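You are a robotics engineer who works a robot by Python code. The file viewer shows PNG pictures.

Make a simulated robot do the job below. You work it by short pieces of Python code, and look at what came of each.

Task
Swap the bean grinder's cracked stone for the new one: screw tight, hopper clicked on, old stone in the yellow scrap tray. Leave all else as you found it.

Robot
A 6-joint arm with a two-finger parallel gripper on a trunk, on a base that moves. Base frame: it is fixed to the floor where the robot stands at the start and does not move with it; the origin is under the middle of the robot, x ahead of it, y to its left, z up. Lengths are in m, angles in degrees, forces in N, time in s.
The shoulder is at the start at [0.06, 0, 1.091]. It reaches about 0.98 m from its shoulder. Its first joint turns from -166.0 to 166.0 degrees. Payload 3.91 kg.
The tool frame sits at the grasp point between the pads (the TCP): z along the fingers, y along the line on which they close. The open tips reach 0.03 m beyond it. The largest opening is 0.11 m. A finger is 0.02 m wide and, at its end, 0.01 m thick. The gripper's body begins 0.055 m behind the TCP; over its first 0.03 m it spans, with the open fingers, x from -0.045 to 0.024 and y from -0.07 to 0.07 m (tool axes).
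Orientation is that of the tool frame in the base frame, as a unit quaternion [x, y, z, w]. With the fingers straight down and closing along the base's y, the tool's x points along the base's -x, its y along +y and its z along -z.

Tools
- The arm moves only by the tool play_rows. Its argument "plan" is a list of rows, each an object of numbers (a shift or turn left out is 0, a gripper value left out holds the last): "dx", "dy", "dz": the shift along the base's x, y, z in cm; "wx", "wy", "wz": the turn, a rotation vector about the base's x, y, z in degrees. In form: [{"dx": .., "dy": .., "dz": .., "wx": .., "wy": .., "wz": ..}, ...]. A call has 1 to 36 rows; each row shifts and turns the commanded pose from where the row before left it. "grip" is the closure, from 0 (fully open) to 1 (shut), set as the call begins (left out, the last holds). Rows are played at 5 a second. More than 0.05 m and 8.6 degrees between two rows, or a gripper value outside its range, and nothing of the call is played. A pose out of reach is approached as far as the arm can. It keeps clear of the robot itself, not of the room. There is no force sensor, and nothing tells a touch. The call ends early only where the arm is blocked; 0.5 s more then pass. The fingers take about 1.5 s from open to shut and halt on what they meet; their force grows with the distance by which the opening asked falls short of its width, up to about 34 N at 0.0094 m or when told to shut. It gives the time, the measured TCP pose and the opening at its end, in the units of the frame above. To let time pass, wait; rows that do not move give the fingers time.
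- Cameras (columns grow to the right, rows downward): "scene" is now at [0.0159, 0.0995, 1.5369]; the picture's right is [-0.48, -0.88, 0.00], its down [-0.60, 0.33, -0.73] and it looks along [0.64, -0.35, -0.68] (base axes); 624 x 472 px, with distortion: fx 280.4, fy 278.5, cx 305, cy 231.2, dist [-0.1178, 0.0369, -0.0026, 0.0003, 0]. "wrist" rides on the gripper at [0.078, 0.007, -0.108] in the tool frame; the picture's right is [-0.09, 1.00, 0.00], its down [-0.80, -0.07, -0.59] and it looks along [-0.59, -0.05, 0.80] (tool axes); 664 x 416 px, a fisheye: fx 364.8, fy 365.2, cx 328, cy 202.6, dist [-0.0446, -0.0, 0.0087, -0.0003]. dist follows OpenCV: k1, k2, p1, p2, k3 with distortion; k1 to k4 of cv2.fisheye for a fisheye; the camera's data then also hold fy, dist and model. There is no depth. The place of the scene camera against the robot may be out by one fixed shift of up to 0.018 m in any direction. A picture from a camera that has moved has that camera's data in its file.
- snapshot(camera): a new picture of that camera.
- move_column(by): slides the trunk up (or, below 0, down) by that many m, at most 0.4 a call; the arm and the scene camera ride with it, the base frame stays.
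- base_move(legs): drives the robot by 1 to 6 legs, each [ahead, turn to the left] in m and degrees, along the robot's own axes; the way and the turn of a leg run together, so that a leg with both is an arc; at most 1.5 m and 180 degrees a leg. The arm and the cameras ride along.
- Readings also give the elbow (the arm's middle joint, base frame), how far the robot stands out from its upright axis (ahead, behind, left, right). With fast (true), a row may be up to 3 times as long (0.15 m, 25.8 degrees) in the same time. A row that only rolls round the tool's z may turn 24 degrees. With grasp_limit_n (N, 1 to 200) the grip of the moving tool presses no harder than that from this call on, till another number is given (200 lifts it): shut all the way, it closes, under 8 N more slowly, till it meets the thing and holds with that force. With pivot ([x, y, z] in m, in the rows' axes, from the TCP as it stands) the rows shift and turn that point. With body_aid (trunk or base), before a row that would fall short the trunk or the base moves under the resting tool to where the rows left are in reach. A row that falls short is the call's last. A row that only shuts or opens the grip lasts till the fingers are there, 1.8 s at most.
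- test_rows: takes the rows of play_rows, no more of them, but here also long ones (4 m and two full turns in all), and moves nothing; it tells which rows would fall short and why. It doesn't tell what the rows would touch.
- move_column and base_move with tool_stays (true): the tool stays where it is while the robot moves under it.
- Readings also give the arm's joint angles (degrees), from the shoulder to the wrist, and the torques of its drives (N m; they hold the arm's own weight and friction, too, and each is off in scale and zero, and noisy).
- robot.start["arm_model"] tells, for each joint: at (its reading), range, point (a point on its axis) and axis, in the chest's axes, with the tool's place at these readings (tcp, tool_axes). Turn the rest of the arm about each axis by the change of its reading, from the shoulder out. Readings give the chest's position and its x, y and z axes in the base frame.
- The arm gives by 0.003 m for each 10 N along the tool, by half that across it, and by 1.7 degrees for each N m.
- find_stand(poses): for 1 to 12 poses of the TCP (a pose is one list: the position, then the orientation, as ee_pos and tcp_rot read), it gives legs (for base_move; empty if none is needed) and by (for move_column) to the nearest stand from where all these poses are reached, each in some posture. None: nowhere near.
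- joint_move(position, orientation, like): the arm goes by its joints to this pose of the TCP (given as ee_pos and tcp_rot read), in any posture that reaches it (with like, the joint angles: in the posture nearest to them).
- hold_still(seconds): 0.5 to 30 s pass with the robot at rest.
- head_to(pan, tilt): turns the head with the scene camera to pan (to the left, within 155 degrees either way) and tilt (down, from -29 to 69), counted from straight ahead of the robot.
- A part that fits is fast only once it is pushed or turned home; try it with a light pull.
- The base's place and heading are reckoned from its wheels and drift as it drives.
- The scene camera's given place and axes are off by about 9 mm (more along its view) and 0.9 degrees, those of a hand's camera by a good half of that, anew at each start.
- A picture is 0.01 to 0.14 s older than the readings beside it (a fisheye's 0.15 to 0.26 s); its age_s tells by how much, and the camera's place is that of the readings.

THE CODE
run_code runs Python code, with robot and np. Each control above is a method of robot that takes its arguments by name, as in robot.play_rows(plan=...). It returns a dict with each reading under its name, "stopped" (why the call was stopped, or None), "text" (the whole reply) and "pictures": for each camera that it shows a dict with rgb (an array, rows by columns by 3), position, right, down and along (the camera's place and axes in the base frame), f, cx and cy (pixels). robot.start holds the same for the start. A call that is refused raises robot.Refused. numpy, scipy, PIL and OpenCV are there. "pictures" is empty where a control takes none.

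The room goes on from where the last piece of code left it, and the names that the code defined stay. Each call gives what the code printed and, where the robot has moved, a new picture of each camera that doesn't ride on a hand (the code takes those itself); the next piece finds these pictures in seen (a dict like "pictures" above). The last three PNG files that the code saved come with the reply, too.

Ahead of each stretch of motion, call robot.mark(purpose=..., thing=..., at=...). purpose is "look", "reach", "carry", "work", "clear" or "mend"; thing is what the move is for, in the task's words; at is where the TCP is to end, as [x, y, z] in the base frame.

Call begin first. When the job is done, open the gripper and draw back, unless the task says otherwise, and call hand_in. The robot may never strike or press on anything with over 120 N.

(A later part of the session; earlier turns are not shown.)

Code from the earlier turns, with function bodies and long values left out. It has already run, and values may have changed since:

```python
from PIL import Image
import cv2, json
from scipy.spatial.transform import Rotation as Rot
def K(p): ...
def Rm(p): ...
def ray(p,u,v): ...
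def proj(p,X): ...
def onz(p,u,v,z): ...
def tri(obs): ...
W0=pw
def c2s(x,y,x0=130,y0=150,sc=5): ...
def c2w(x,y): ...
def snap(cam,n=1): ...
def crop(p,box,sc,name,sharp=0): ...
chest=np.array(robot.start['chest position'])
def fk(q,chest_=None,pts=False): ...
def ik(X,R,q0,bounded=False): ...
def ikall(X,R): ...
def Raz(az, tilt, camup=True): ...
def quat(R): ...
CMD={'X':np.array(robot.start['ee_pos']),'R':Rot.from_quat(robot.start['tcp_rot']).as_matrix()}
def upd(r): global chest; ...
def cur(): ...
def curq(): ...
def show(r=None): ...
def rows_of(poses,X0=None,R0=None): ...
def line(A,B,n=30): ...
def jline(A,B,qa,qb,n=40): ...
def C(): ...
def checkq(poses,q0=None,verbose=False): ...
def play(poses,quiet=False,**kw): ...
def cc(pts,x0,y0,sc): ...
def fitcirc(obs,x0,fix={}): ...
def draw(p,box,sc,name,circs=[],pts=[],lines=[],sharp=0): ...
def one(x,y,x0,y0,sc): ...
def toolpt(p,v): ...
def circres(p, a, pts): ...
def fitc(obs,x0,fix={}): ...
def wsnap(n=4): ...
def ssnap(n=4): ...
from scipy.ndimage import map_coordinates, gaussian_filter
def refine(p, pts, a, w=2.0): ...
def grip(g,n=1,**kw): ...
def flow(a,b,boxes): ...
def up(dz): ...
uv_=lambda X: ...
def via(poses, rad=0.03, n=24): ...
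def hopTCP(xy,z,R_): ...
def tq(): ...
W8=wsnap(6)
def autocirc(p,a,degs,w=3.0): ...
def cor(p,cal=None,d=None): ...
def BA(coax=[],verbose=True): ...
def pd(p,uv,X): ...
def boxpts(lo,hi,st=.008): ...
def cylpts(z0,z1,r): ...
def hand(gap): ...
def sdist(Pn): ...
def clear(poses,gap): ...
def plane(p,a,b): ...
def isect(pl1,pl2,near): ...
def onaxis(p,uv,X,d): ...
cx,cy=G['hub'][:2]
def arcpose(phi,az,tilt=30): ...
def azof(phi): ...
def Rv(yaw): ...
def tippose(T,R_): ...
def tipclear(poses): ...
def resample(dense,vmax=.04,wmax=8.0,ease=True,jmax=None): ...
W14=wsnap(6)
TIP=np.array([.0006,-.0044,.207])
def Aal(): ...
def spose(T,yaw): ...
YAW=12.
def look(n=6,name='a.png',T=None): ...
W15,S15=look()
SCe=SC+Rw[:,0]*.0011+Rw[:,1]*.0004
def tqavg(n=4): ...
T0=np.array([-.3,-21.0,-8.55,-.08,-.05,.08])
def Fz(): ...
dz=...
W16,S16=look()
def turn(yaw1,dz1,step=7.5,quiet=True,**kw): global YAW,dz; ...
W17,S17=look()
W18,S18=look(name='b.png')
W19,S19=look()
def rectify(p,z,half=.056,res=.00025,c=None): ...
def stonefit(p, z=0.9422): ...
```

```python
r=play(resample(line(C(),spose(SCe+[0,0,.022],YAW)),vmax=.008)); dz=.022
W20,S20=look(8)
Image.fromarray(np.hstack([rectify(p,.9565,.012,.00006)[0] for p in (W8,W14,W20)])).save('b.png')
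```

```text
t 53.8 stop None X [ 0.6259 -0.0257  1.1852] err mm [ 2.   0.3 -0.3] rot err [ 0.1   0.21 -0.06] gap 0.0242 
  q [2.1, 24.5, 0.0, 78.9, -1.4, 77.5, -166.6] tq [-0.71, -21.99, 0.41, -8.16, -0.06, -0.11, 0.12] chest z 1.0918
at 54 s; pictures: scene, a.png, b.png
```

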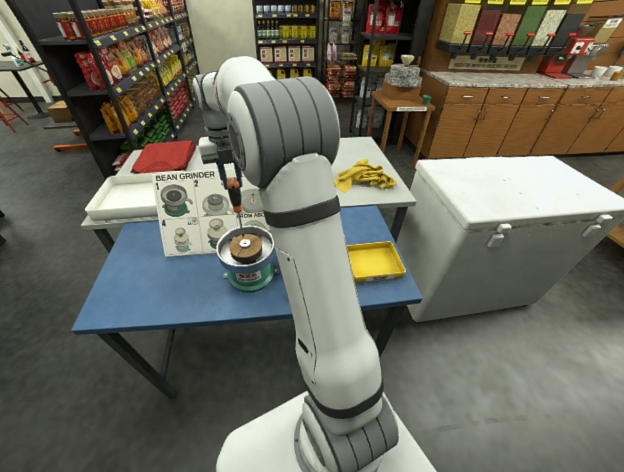

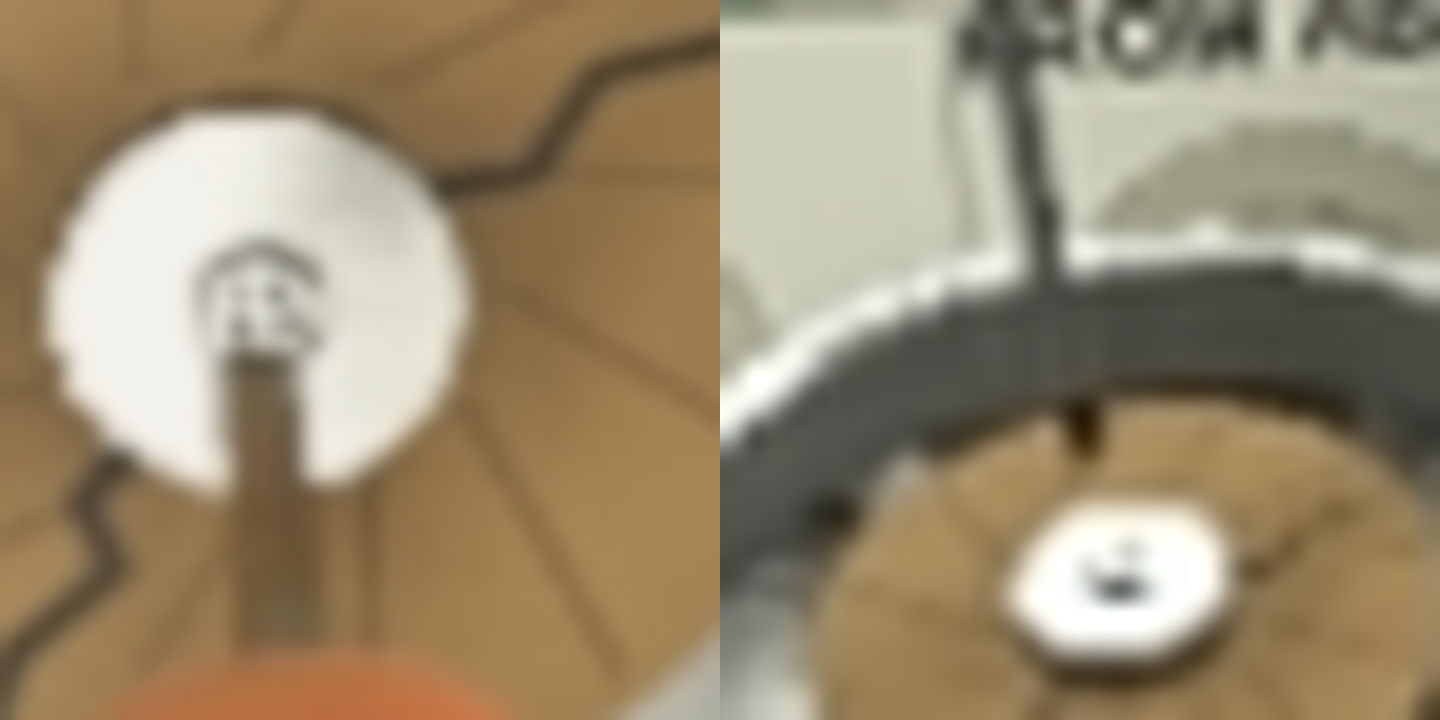

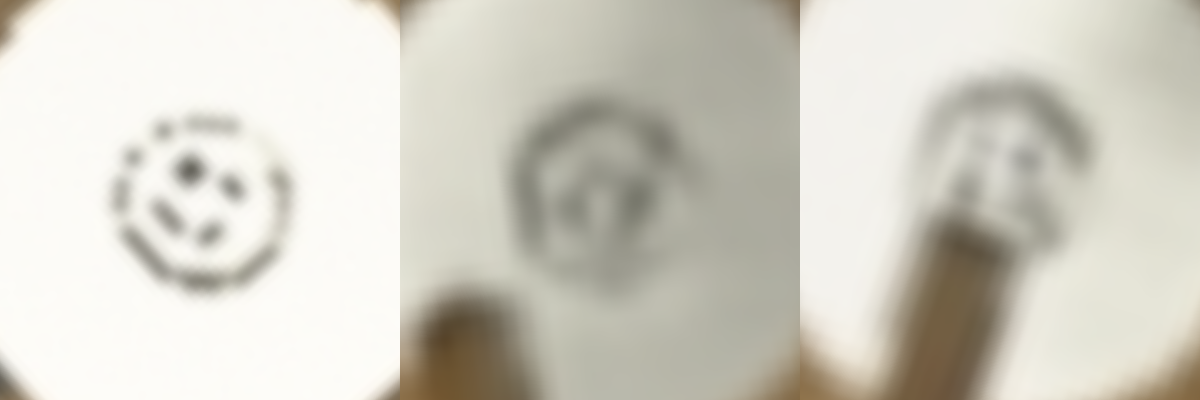

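```python
def stroke_poses(seq,step=15.,vz=.004):
    # seq of (yaw,dz) from the current ones
    P=[];y0,z0=YAW,dz
    for y,z in seq:
        n=max(1,int(np.ceil(max(abs(y-y0)/step,abs(z-z0)/vz))))
        P+=[spose(SCe+[0,0,z0+(z-z0)*u],y0+(y-y0)*u) for u in np.arange(1,n+1)/n]; y0,z0=y,z
    return P
def run(seq,step=15.,vz=.004,**kw):
    global YAW,dz
    r=play(stroke_poses(seq,step,vz),quiet=True,fast=step>8.5,**kw); YAW,dz=seq[-1]
    X,R=cur(); print('yaw',round(YAW),'dz',round(dz,4),'tq',np.round(tq()-T0,2),'F',Fz(),'err',np.round((X-CMD['X'])*1000,1),np.round(np.degrees(Rot.from_matrix(R@CMD['R'].T).as_rotvec()),2),'gap',r['finger_gap'],'j7',curq()[5],'t',r['clock'],'chest',chest[2])
    return r
robot.mark(purpose='work',thing='screw',at=spose(SCe,300)[0].tolist())
run([(90,.009),(75,.006)],step=20)
run([(75,-.004)],step=8,vz=.003)
W21,S21=look(4,name='c.png')
run([(90,-.004)],step=7.5)
run([(195,-.004)],step=15)
run([(300,-.004)],step=15)
W22=wsnap(4)
run([(300,.022)],step=8,vz=.008)
W23,S23=look(8)
Image.fromarray(np.hstack([rectify(p,.9565,.012,.00006)[0] for p in (W8,W20,W23)])).save('b.png')
```

```text
yaw 75 dz 0.006 tq [-0.45 -0.37 -0.04  0.01 -0.03 -0.05] F -0.4 err [ 1.8  0.9 -0.8] [ 0.08  0.25 -0.05] gap 0.0242 j7 103.1 t 56.9 chest 1.0918
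yaw 75 dz -0.004 tq [-0.11  9.16  5.4   0.09 -0.13  0.03] F 15.7 err [-1.   1.8  7.3] [-0.1  -0.46  0.21] gap 0.0242 j7 103.0 t 57.9 chest 1.0916
yaw 90 dz -0.004 tq [-0.11  8.68  5.64  0.06 -0.61  0.  ] F 15.6 err [-0.5  2.3  7.4] [ 0.08 -0.07 -0.16] gap 0.0242 j7 87.8 t 58.8 chest 1.0914
yaw 195 dz -0.004 tq [ 0.23  8.84  6.07 -0.12 -0.7  -0.05] F 16.3 err [-1.1  0.6  7. ] [ 0.1   0.4  -0.29] gap 0.0242 j7 -18.9 t 60.6 chest 1.0914
yaw 300 dz -0.004 tq [ 0.26  9.01  6.01  0.22 -0.56 -0.05] F 16.4 err [-0.2  1.4  7.3] [-0.28 -0.08 -0.25] gap 0.0242 j7 -122.0 t 62.5 chest 1.0914
yaw 300 dz 0.022 tq [-0.38 -1.23  0.2   0.06 -0.07  0.03] F -0.8 err [0.3 0.4 0.3] [-0.18 -0.14 -0.25] gap 0.0242 j7 -122.2 t 63.6 chest 1.0913
at 64 s; pictures: scene, c.png, a.png, b.png
```

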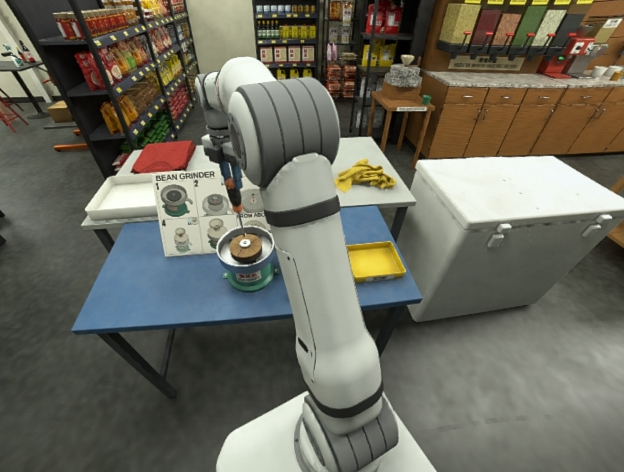

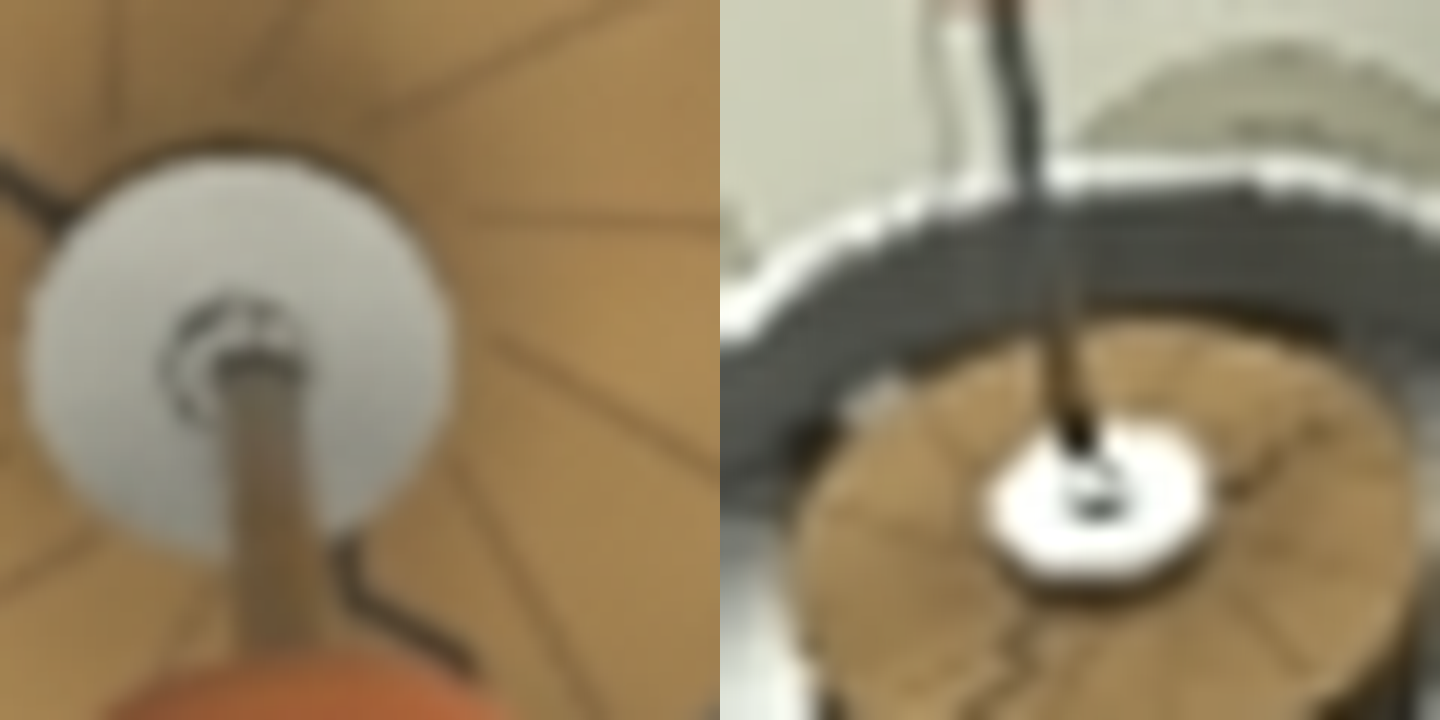

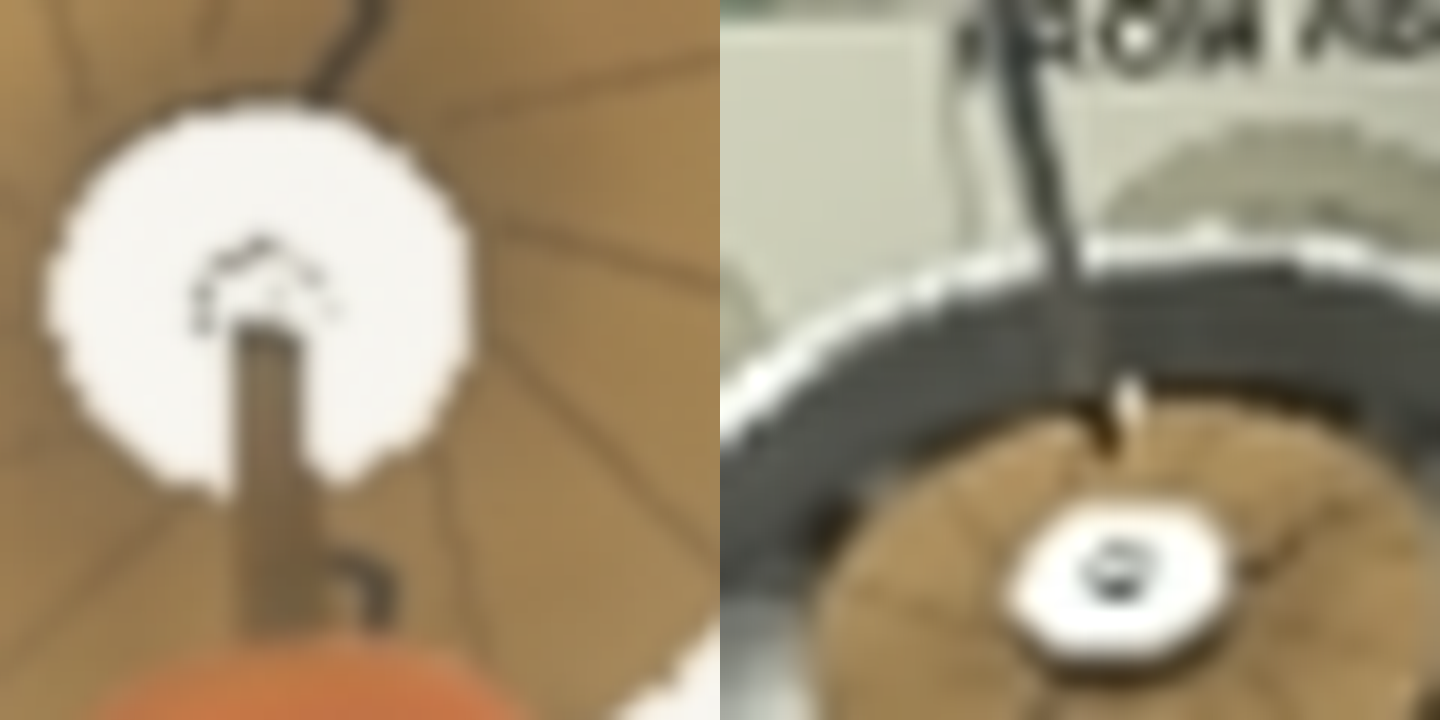

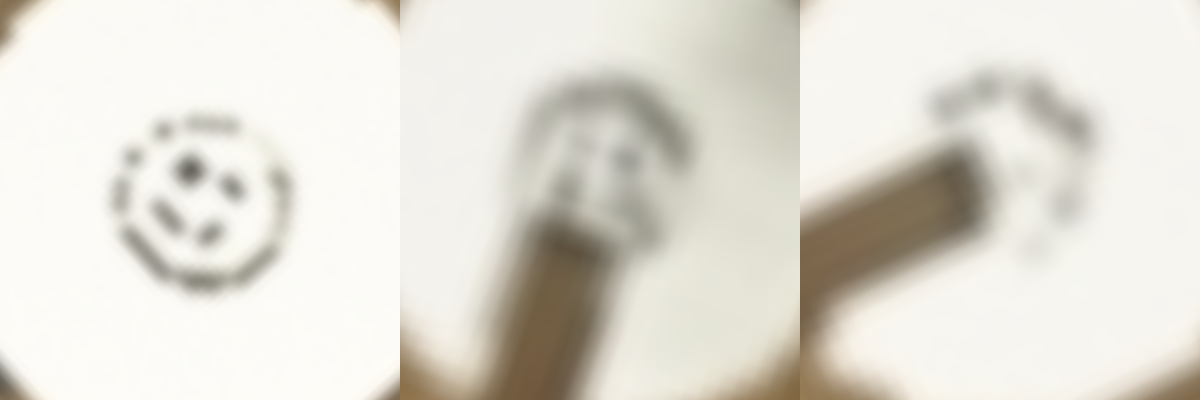

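```python
ZH=.9526
def hubfit(p,z=None,r=.0161,c=None):
    z=ZH if z is None else z
    q=cor(p); a=np.array([cx,cy,z,r]) if c is None else np.array([c[0],c[1],z,r]); g=p['rgb'].astype(float)
    for it in range(3):
        th=np.radians(np.arange(0,360,6)); uv=proj(q,np.c_[a[0]+a[3]*np.cos(th),a[1]+a[3]*np.sin(th),np.full(len(th),z)]); c0=proj(q,a[:3])[0]; pts=[]
        for u in uv:
            n=(u-c0)/np.linalg.norm(u-c0)
            if n[1]>.85: continue
            s=np.arange(-3.5,3.51,.1); xy=u+s[:,None]*n
            pr=map_coordinates(g[...,2],[xy[:,1],xy[:,0]],order=1); lo,hi=pr[-10:].mean(),pr[:10].mean()
            pts.append(u+n*(-3.5+.1*np.clip((pr-lo)/(hi-lo),0,1).sum()))
        a,rms=fitc([(p,pts)],a,{'z':z})
    return a,rms
def collar(p,ref):
    # shift of the handle's front collar against a reference picture, px
    f=lambda w:(lambda g:((g[...,0]-g[...,1])/(g.sum(2)+40)).astype(np.float32))(w['rgb'].astype(float))
    x0,y0,x1,y1=314,76,362,100; m=np.array([[1,0,x0],[0,1,y0]],np.float32)
    c,m=cv2.findTransformECC(f(ref)[y0:y1,x0:x1],f(p),m,cv2.MOTION_TRANSLATION,(3,100,1e-5),None,3); return m[:,2]-[x0,y0]
for n,p in [('14',W14),('15',W15),('16',W16),('17',W17),('18',W18),('19',W19),('20',W20),('21',W21),('22',W22),('23',W23)]:
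    a,rms=hubfit(p); s=p['Rt'].T@(np.array([a[0],a[1],.9565])-p['X'])
    print(n,a,rms,'screw in tool mm',np.round(s*1000,2),'px',proj(cor(p),a[:3])[0],'collar',np.round(collar(p,W19),2))
crop(W22,(310,25,370,85),12,'a.png')
```

```text
14 [ 0.6211 -0.0271  0.9526  0.0159] 0.59 screw in tool mm [ -0.1    4.61 231.81] px [340.3254  48.5654] collar [0.11 0.13]
15 [ 0.622  -0.0282  0.9526  0.0159] 0.11 screw in tool mm [  0.09  -3.5  210.5 ] px [331.1301  52.1425] collar [-0.13  0.04]
16 [ 0.6224 -0.0272  0.9526  0.0159] 0.13 screw in tool mm [  0.88  -4.81 208.15] px [330.4267  53.4616] collar [-0.12  0.04]
17 [ 0.6228 -0.0293  0.9526  0.0159] 0.09 screw in tool mm [ -1.77  -4.44 206.78] px [330.5294  53.6875] collar [0.01 0.1 ]
18 [ 0.6239 -0.0272  0.9526  0.0162] 0.18 screw in tool mm [  0.07  -6.6  207.3 ] px [330.5396  53.7154] collar [-0.11  0.1 ]
19 [ 0.6223 -0.0267  0.9526  0.0161] 0.17 screw in tool mm [ -0.46  -4.65 206.58] px [330.4926  53.3697] collar [ 0.05 -0.01]
20 [ 0.6223 -0.0267  0.9526  0.0161] 0.2 screw in tool mm [ -0.34  -4.5  228.69] px [331.0249  49.9902] collar [-0.3   0.01]
21 [ 0.6216 -0.0276  0.9526  0.0159] 0.11 screw in tool mm [ -1.62  -5.41 210.26] px [329.4053  54.5912] collar [ 0.15 -0.15]
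22 [ 0.6226 -0.0262  0.9526  0.0162] 0.19 screw in tool mm [  0.19  -4.83 210.25] px [330.0608  52.8791] collar [ 0.18 -0.98]
23 [ 0.623  -0.0266  0.9526  0.0163] 0.2 screw in tool mm [ -0.08  -5.24 229.25] px [331.4015  49.7631] collar [ 0.02 -0.99]
at 64 s; pictures: a.png
```

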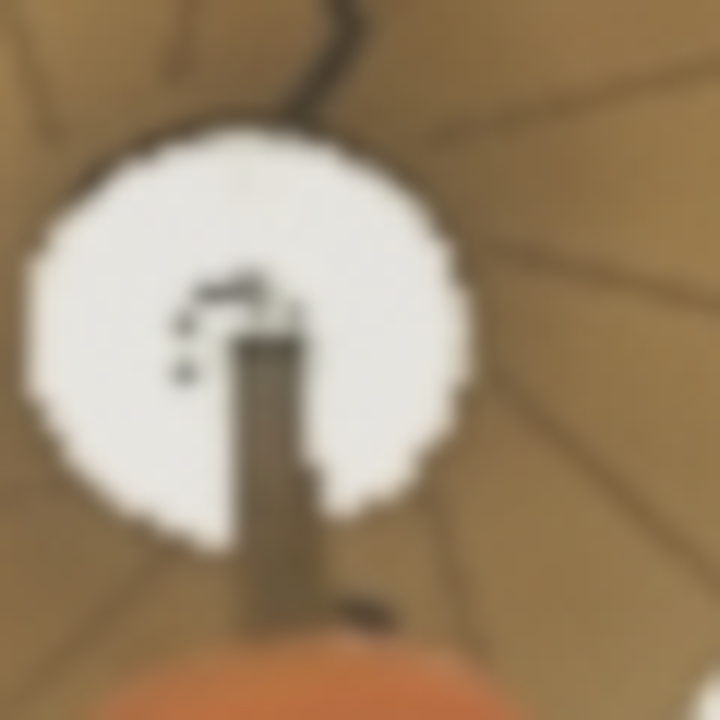

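```python
CAMT={'model':'fisheye',**{k:W0[k] for k in ('f','fy','cx','cy','dist')}}
CAMT['position']=W0['Rt'].T@(np.array(W0['position'])-W0['X']); _R=W0['Rt'].T@Rm(W0); CAMT['right'],CAMT['down'],CAMT['along']=_R.T
print(CAMT['position'],_R)
CT=cor(CAMT)
REF={'img':W19,'px':np.array([330.5,53.6]),'L':.211}
def aim(p,h,verbose=True):
    # h: tip height over its seat at the start (hub plane L+h below the TCP). Gives the world shift that centres the tip.
    a,rms=hubfit(p); px=proj(cor(p),a[:3])[0]; cs=collar(p,REF['img']); tp=REF['px']+cs*1.55
    ax=CMD['R'].T@np.array([0,0,-1.])
    def hit(px,L):
        o,d=ray(CT,*px); return o+d*(L-o@ax)/(d@ax)
    e=hit(px,REF['L']+h)-hit(tp,REF['L'])-ax*h; ew=CMD['R']@e
    if verbose: print('hub px',px,'collar',np.round(cs,2),'err tool mm',np.round(e*1000,2),'world',np.round(ew*1000,2))
    return ew
aim(W23,.022)
TIP=TIP+np.array([.0014,0,0])
run([(45,.009),(30,.007)],step=20)
W24,S24=look(4)
e=aim(W24,.007)
```

```text
[ 0.0758  0.0066 -0.1073] [[-0.0877 -0.8013 -0.5917]
 [ 0.9961 -0.0708 -0.0516]
 [-0.0005 -0.594   0.8044]]
hub px [331.4015  49.7631] collar [ 0.02 -0.99] err tool mm [-3.01  1.12  0.06] world [-2.47  2.05 -0.  ]
yaw 30 dz 0.007 tq [ 0.13 -0.45 -0.18  0.1  -0.01 -0.03] F -0.7 err [ 0.3  0.3 -0.7] [-0.08  0.22 -0.1 ] gap 0.0242 j7 148.9 t 66.9 chest 1.0913
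hub px [330.5081  52.1738] collar [ 0.39 -1.12] err tool mm [-1.98 -0.52  0.02] world [-1.97 -0.54 -0.  ]
at 67 s; pictures: scene, a.png
```

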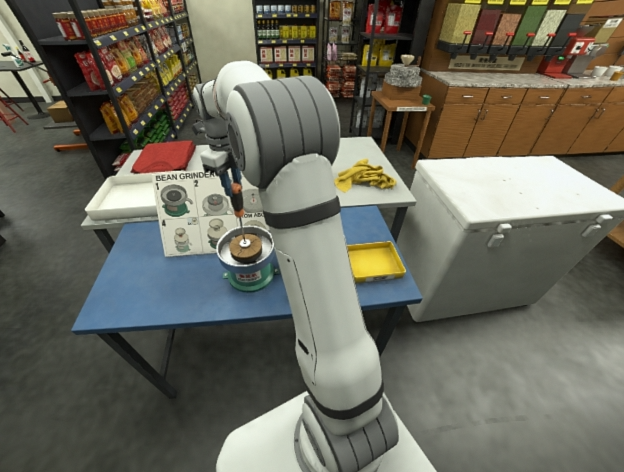

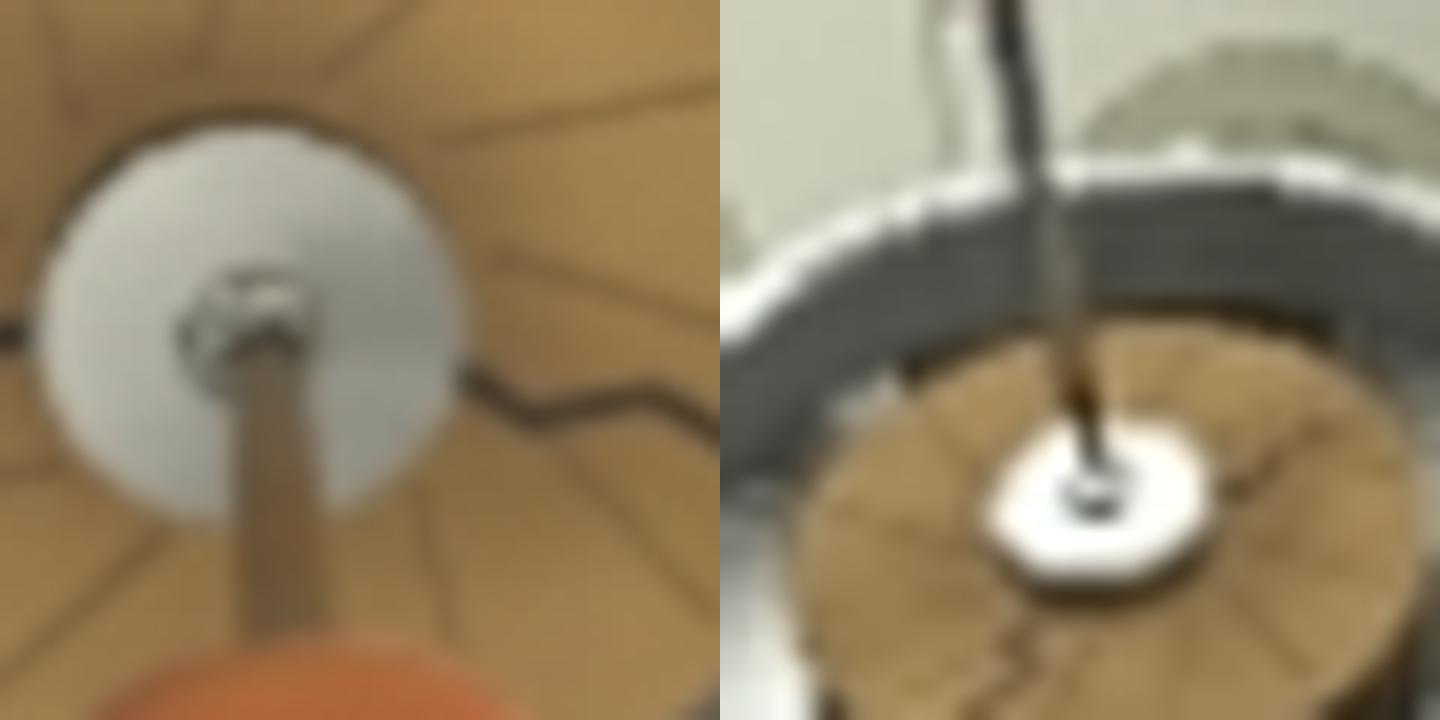

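```python
CAMT['position']=np.array([.078,.007,-.108]); CT=cor(CAMT)
def correct(e,ft=.6):
    # part of the error is put down to the tip's place in the hand, the rest to the screw's place
    global TIP,SCe
    et=CMD['R'].T@e; TIP=TIP-ft*np.array([et[0],et[1],0]); SCe=SCe+(1-ft)*np.array([e[0],e[1],0])
correct(e)
run([(30,.005)],step=8)
w=wsnap(3); e=aim(w,.005)
if np.linalg.norm(e)>.0007:
    correct(e,.3); run([(30,.0045)],step=8); w=wsnap(3); e=aim(w,.0045)
correct(e*.7,.3)
run([(30,-.002)],step=8,vz=.0025)
W25,S25=look(4); aim(W25,0.)
print(TIP,SCe)
```

```text
yaw 30 dz 0.005 tq [ 0.22 -0.2   0.09  0.08 -0.14 -0.04] F -0.1 err [ 1.4  0.4 -1.4] [ 0.05 -0.25  0.16] gap 0.0242 j7 148.7 t 67.5 chest 1.0913
hub px [330.3545  51.8147] collar [ 0.45 -1.13] err tool mm [-1.17 -0.72  0.01] world [-1.37  0.04 -0.  ]
yaw 30 dz 0.0045 tq [ 0.27 -1.04  0.25  0.09 -0.16 -0.03] F -0.6 err [-0.4  0.6 -0.8] [ 0.05 -0.37  0.16] gap 0.0242 j7 148.7 t 67.9 chest 1.0913
hub px [330.2736  51.0724] collar [ 0.42 -1.13] err tool mm [-0.33 -0.7  -0.01] world [-0.64  0.44 -0.  ]
yaw 30 dz -0.002 tq [-0.64  3.35  3.22  0.07  0.17  0.04] F 7.5 err [0.9 0.8 2.6] [ 0.02 -0.42 -0.45] gap 0.0242 j7 149.1 t 68.7 chest 1.0914
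hub px [331.4582  51.1932] collar [ 0.62 -1.16] err tool mm [ 0.57  0.05 -0.01] world [ 0.52  0.25 -0.  ]
[ 0.0036 -0.0037  0.207 ] [ 0.6203 -0.0271  0.9565]
at 69 s; pictures: scene, a.png
```

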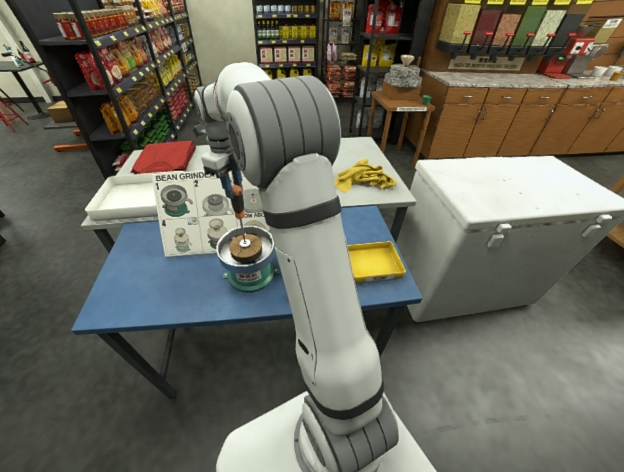

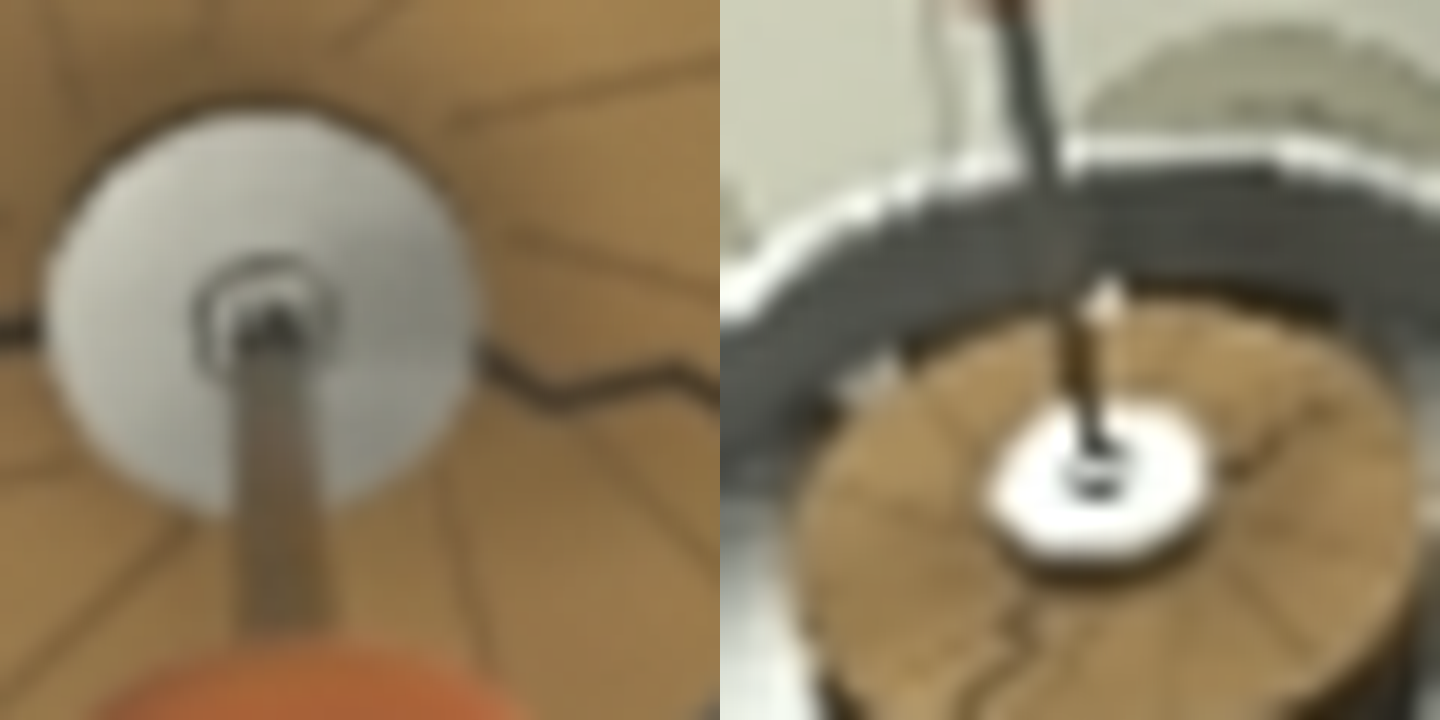

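```python
KZ=2.2
def seat(): return dz+Fz()/KZ/1000
LOG=[]
robot.mark(purpose='work',thing='screw',at=spose(SCe,345)[0].tolist())
run([(345,-.002)],step=15); print('seat',seat()); LOG.append((280+225+315,seat()))
W26=wsnap(3); aim(W26,0.)
run([(345,.009)],step=8,vz=.004)
W27,S27=look(4); aim(W27,.009)
```

```text
yaw 345 dz -0.002 tq [-0.14  4.66  3.97  0.41  0.4  -0.03] F 9.7 err [2.  0.5 4.6] [-0.44 -0.49 -0.5 ] gap 0.0242 j7 -166.3 t 73.3 chest 1.0896
seat 0.0024090909090909085
hub px [331.0735  51.0565] collar [ 0.45 -1.19] err tool mm [ 0.67 -0.06 -0.02] world [ 0.67 -0.12  0.  ]
yaw 345 dz 0.009 tq [ 0.43 -1.85  0.45  0.01  0.03 -0.04] F -1.0 err [-0.   1.2 -0.9] [-0.01  0.15 -0.4 ] gap 0.0242 j7 -166.5 t 74.2 chest 1.09
hub px [330.6129  46.0758] collar [ 0.18 -1.16] err tool mm [ 3.26  0.33 -0.07] world [ 3.07 -1.16 -0.  ]
at 74 s; pictures: scene, a.png
```

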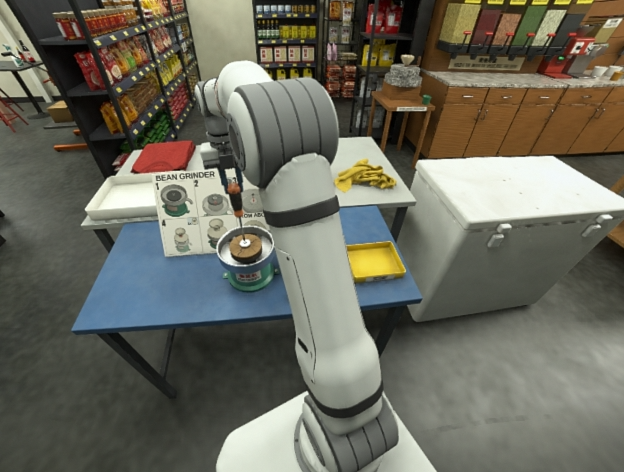

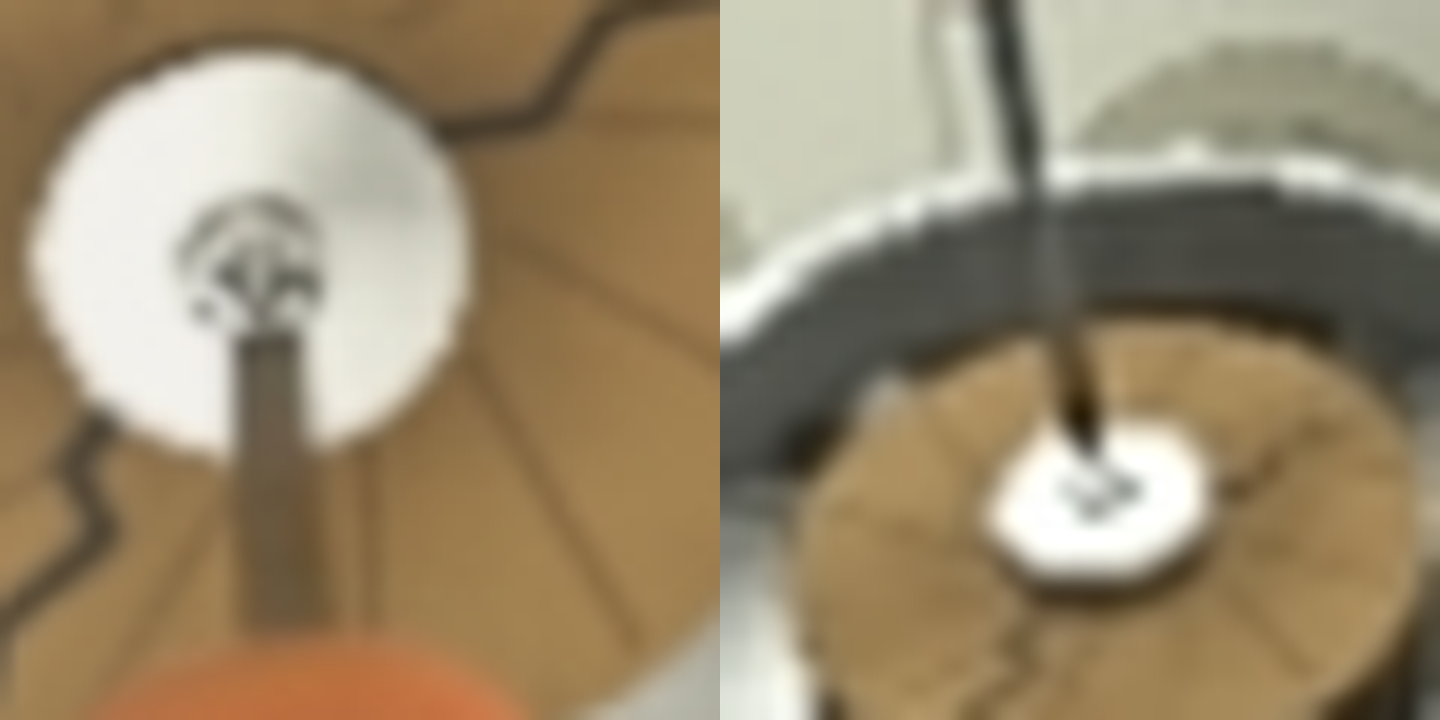

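```python
REF={'img':W26,'px':np.array([331.07,51.06]),'L':.211+.0024-.0}
def aim2(p,verbose=True): return aim(p,dz-REFDZ,verbose)
REFDZ=.0024
e=aim2(W27); correct(e*.7,.4); print(TIP,SCe)
def settle(n=1):
    r=robot.play_rows(plan=[{'dx':0}]*n); upd(r)
run([(95,.0095),(75,.009)],step=20)
w=wsnap(2); aim2(w)
settle(); W28,S28=look(4); e=aim2(W28)
```

```text
hub px [330.6129  46.0758] collar [-0.21 -0.02] err tool mm [ 3.14  0.29 -0.07] world [ 2.95 -1.1   0.  ]
[ 0.0027 -0.0038  0.207 ] [ 0.6216 -0.0276  0.9565]
yaw 75 dz 0.009 tq [-0.06 -1.06  0.37  0.05 -0.2  -0.02] F -0.4 err [ 1.5  0.7 -0.5] [0.03 0.16 0.04] gap 0.0242 j7 103.4 t 77.5 chest 1.0901
hub px [330.6404  49.9493] collar [ 0.04 -0.19] err tool mm [-0.8  -0.35  0.01] world [-0.55 -0.69  0.  ]
hub px [330.4843  50.1039] collar [ 0.11 -0.18] err tool mm [-0.91 -0.59  0.  ] world [-0.81 -0.73 -0.  ]
at 78 s; pictures: scene, a.png
```

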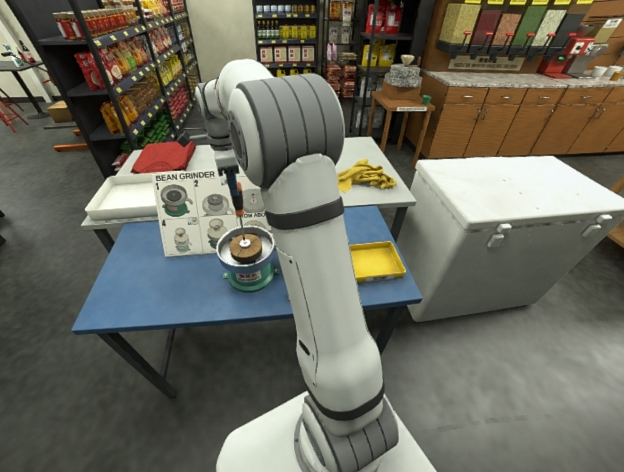

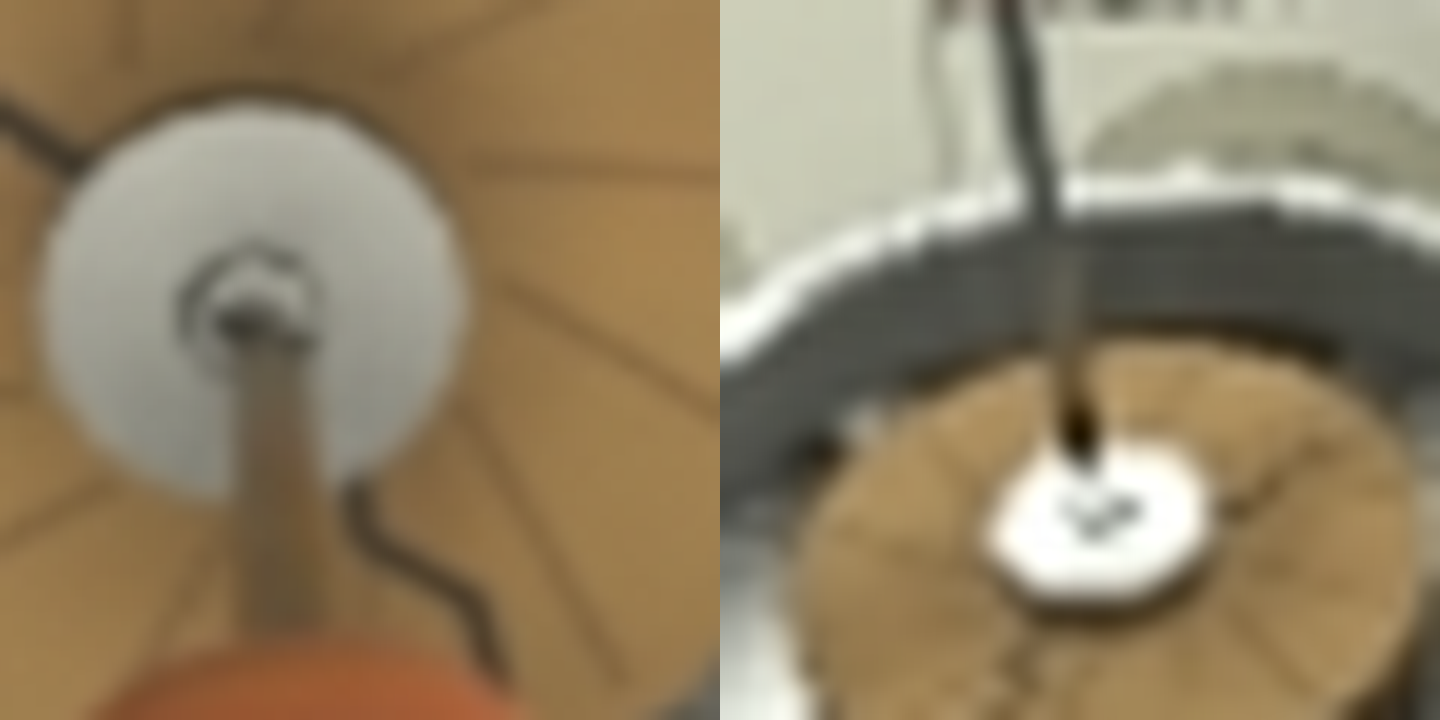

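```python
SEAT=.0024
def unscrew_once(e):
    global SEAT
    correct(e,.3)
    run([(75,SEAT+.004),(75,SEAT-.003)],step=8,vz=.003)
    w=wsnap(2); e2=aim(w,seat()-REFDZ); print('seat',round(seat(),4))
    if seat()>SEAT+.0017 or np.linalg.norm(e2)>.001: print('MISS'); return False
    run([(345,SEAT-.003)],step=15); SEAT=seat(); print('seat after',round(SEAT,4))
    run([(345,SEAT+.007)],step=8,vz=.004); return True
robot.mark(purpose='work',thing='screw',at=spose(SCe,345)[0].tolist())
ok=unscrew_once(e)
W29,S29=look(4); aim2(W29)
```

```text
yaw 75 dz -0.0006 tq [-0.23  3.56  1.98  0.14 -0.14  0.01] F 5.9 err [0.9 0.7 2.7] [ 0.08 -0.07  0.14] gap 0.0242 j7 103.1 t 78.7 chest 1.0913
hub px [331.294   50.9489] collar [ 0.21 -0.16] err tool mm [-0.04 -0.09 -0.  ] world [-0.1  -0.01  0.  ]
seat 0.0021
yaw 345 dz -0.0006 tq [-0.47  3.18  2.7   0.22 -0.03 -0.04] F 6.6 err [-0.4  0.9  2.5] [-0.19 -0.33 -0.17] gap 0.0242 j7 -166.7 t 82.9 chest 1.0912
seat after 0.0024
yaw 345 dz 0.0094 tq [-0.31 -0.53  0.18 -0.01 -0.14  0.03] F -0.2 err [1.6 1.6 0.9] [-0.05 -0.12 -0.17] gap 0.0242 j7 -166.8 t 83.8 chest 1.0912
hub px [330.5299  49.0696] collar [-0.3  -0.17] err tool mm [-0.06  0.08  0.  ] world [-0.08 -0.06  0.  ]
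at 84 s; pictures: scene, a.png
```

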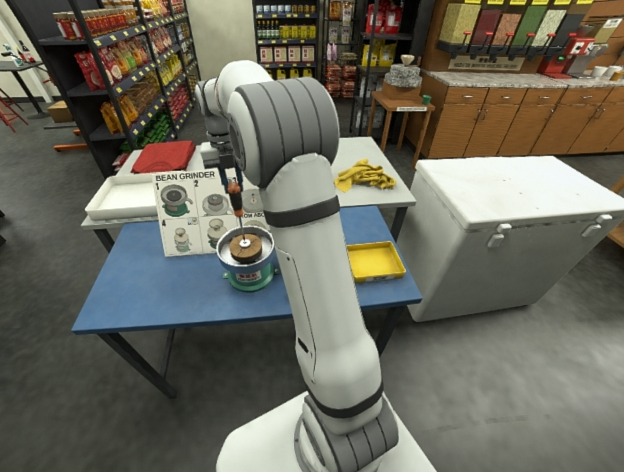

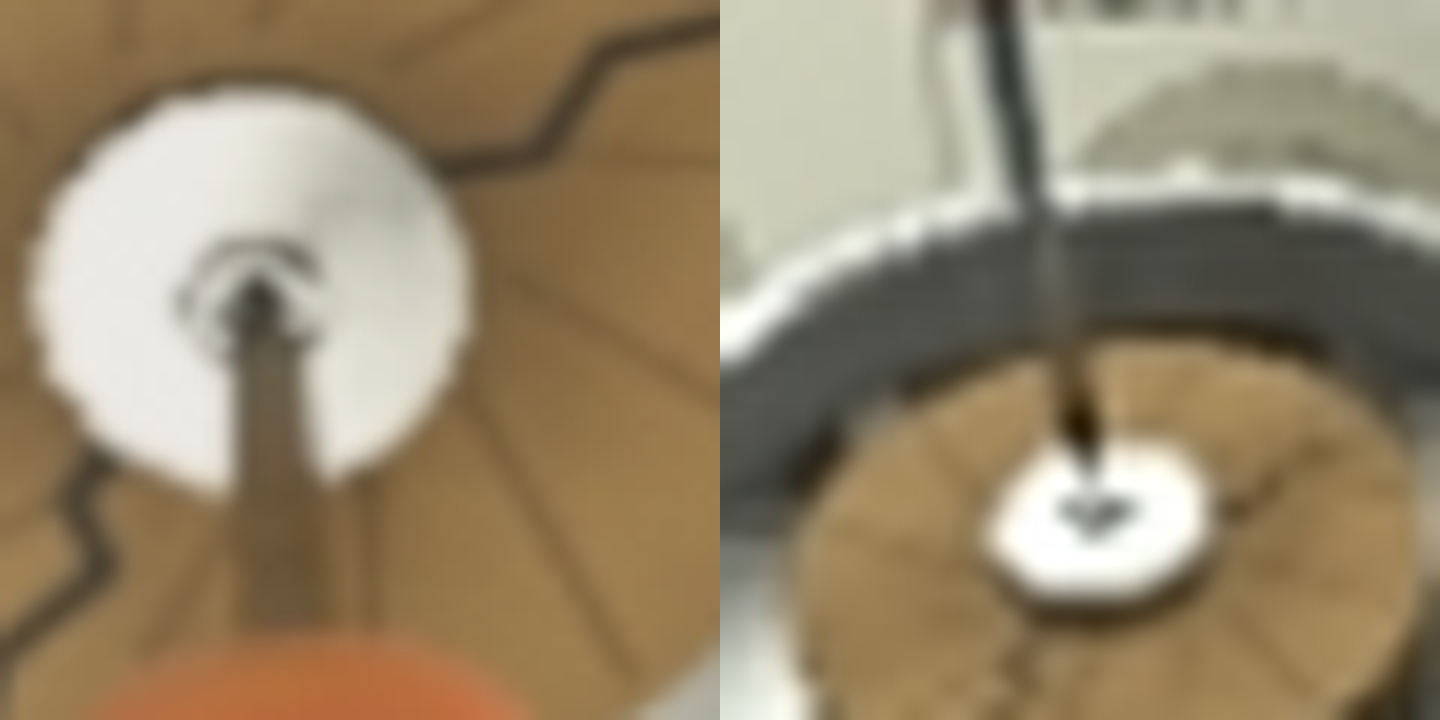

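```python
def cycle():
    run([(95,SEAT+.007),(75,SEAT+.0065)],step=20)
    w=wsnap(3); e=aim2(w)
    ok=unscrew_once(e)
    w,s=look(4); aim2(w); return w,s
W30,S30=cycle()
```

```text
yaw 75 dz 0.0089 tq [-0.47 -0.67 -0.12  0.   -0.05  0.02] F -0.8 err [ 0.6  0.8 -0.2] [-0.06  0.11 -0.05] gap 0.0242 j7 103.3 t 87.1 chest 1.0912
hub px [330.857   48.3901] collar [ 0.05 -0.3 ] err tool mm [ 0.55 -0.07 -0.01] world [ 0.07  0.55 -0.  ]
yaw 75 dz -0.0006 tq [-0.45  4.23  3.32  0.29 -0.24  0.  ] F 8.4 err [1.  1.6 2.2] [-0.11  0.12  0.04] gap 0.0242 j7 103.5 t 88.0 chest 1.0913
hub px [331.5593  50.5781] collar [ 0.2 -0.3] err tool mm [-0.2   0.16  0.01] world [ 0.11 -0.23  0.  ]
seat 0.0032
yaw 345 dz -0.0006 tq [-0.02  4.96  3.06  0.3  -0.03 -0.05] F 8.7 err [-0.2  1.7  3. ] [-0.08 -0.41 -0.28] gap 0.0242 j7 -166.5 t 92.0 chest 1.0912
seat after 0.0034
yaw 345 dz 0.0104 tq [ 0.07 -1.06 -0.05  0.07  0.    0.  ] F -1.0 err [ 1.9  0.9 -1.7] [ 0.07 -0.09 -0.29] gap 0.0242 j7 -166.6 t 92.9 chest 1.0911
hub px [331.7539  48.9828] collar [-0.15 -0.25] err tool mm [-0.4   0.98  0.03] world [-0.64 -0.84  0.  ]
at 93 s; pictures: scene, a.png
```

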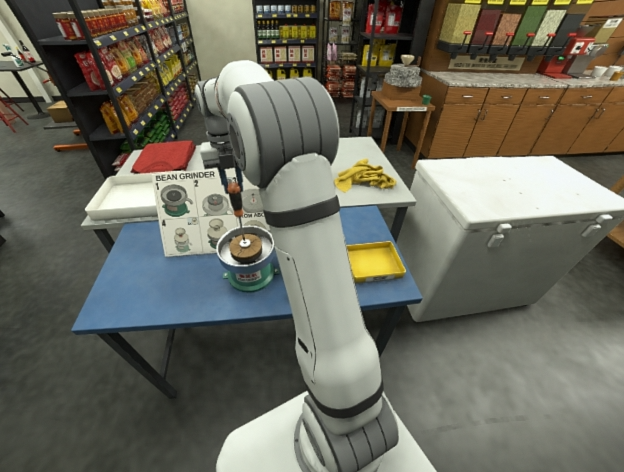

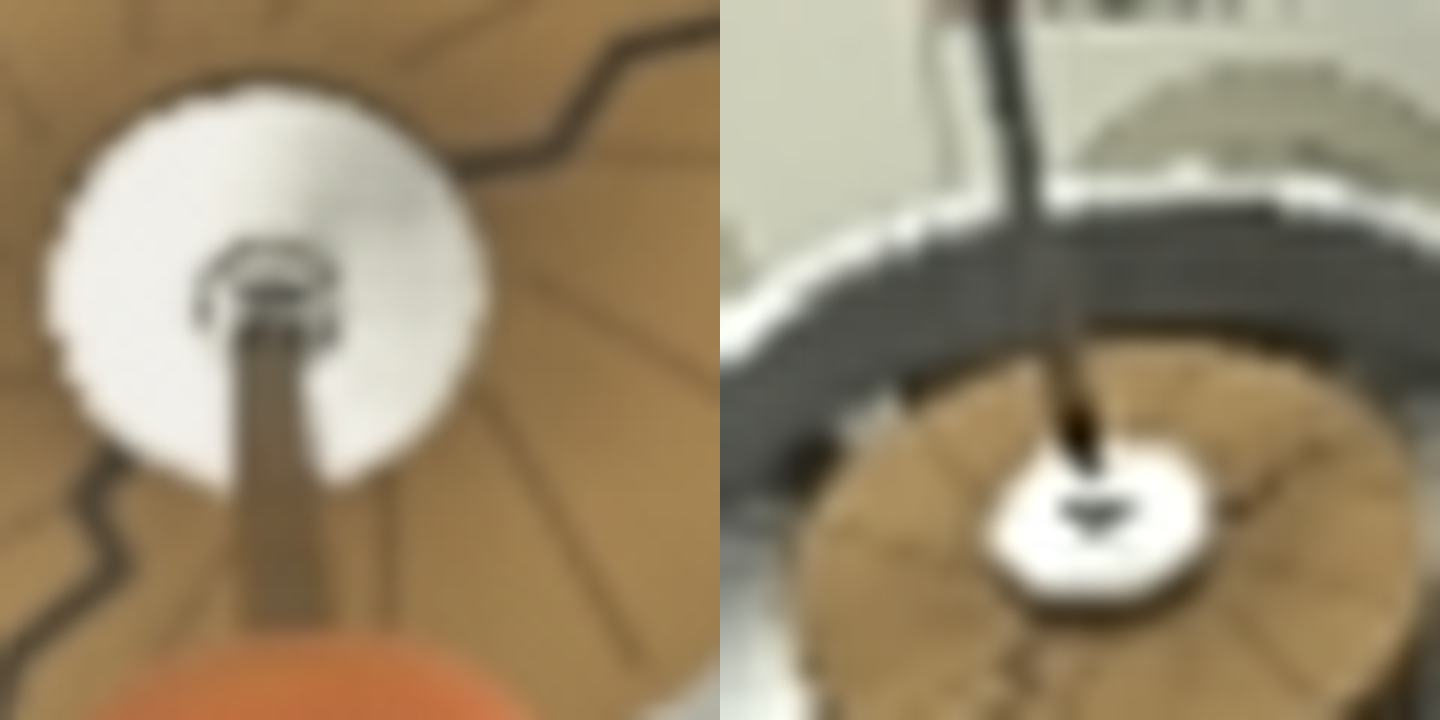

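```python
W31,S31=cycle()
```

```text
yaw 75 dz 0.0099 tq [ 0.32 -0.02  0.05  0.14 -0.19 -0.05] F 0.1 err [ 1.4  0.7 -0.3] [-0.15 -0.21 -0.11] gap 0.0242 j7 103.7 t 96.3 chest 1.0912
hub px [330.5651  49.0914] collar [ 0.   -0.36] err tool mm [-0.42 -0.32  0.  ] world [-0.42 -0.33  0.  ]
yaw 75 dz 0.0004 tq [-0.4   3.69  2.92  0.09 -0.13  0.04] F 7.4 err [0.  0.5 3.3] [-0.14 -0.41 -0.11] gap 0.0242 j7 103.6 t 97.3 chest 1.0913
hub px [331.208   50.1716] collar [ 0.18 -0.36] err tool mm [ 0.   -0.09 -0.  ] world [-0.09  0.02  0.  ]
seat 0.0037
yaw 345 dz 0.0004 tq [-0.14  4.29  2.6   0.26  0.05 -0.04] F 7.4 err [0.2 1.5 3.7] [-0.12 -0.45 -0.4 ] gap 0.0242 j7 -166.5 t 101.4 chest 1.0912
seat after 0.0037
yaw 345 dz 0.0107 tq [-0.11 -1.4   0.44  0.04 -0.05  0.02] F -0.6 err [1.1 2.  0. ] [-0.05  0.13 -0.17] gap 0.0242 j7 -166.8 t 102.3 chest 1.0915
hub px [331.3777  47.2082] collar [-0.21 -0.36] err tool mm [ 1.09  0.85 -0.  ] world [ 0.84 -1.1  -0.  ]
at 102 s; pictures: scene, a.png
```

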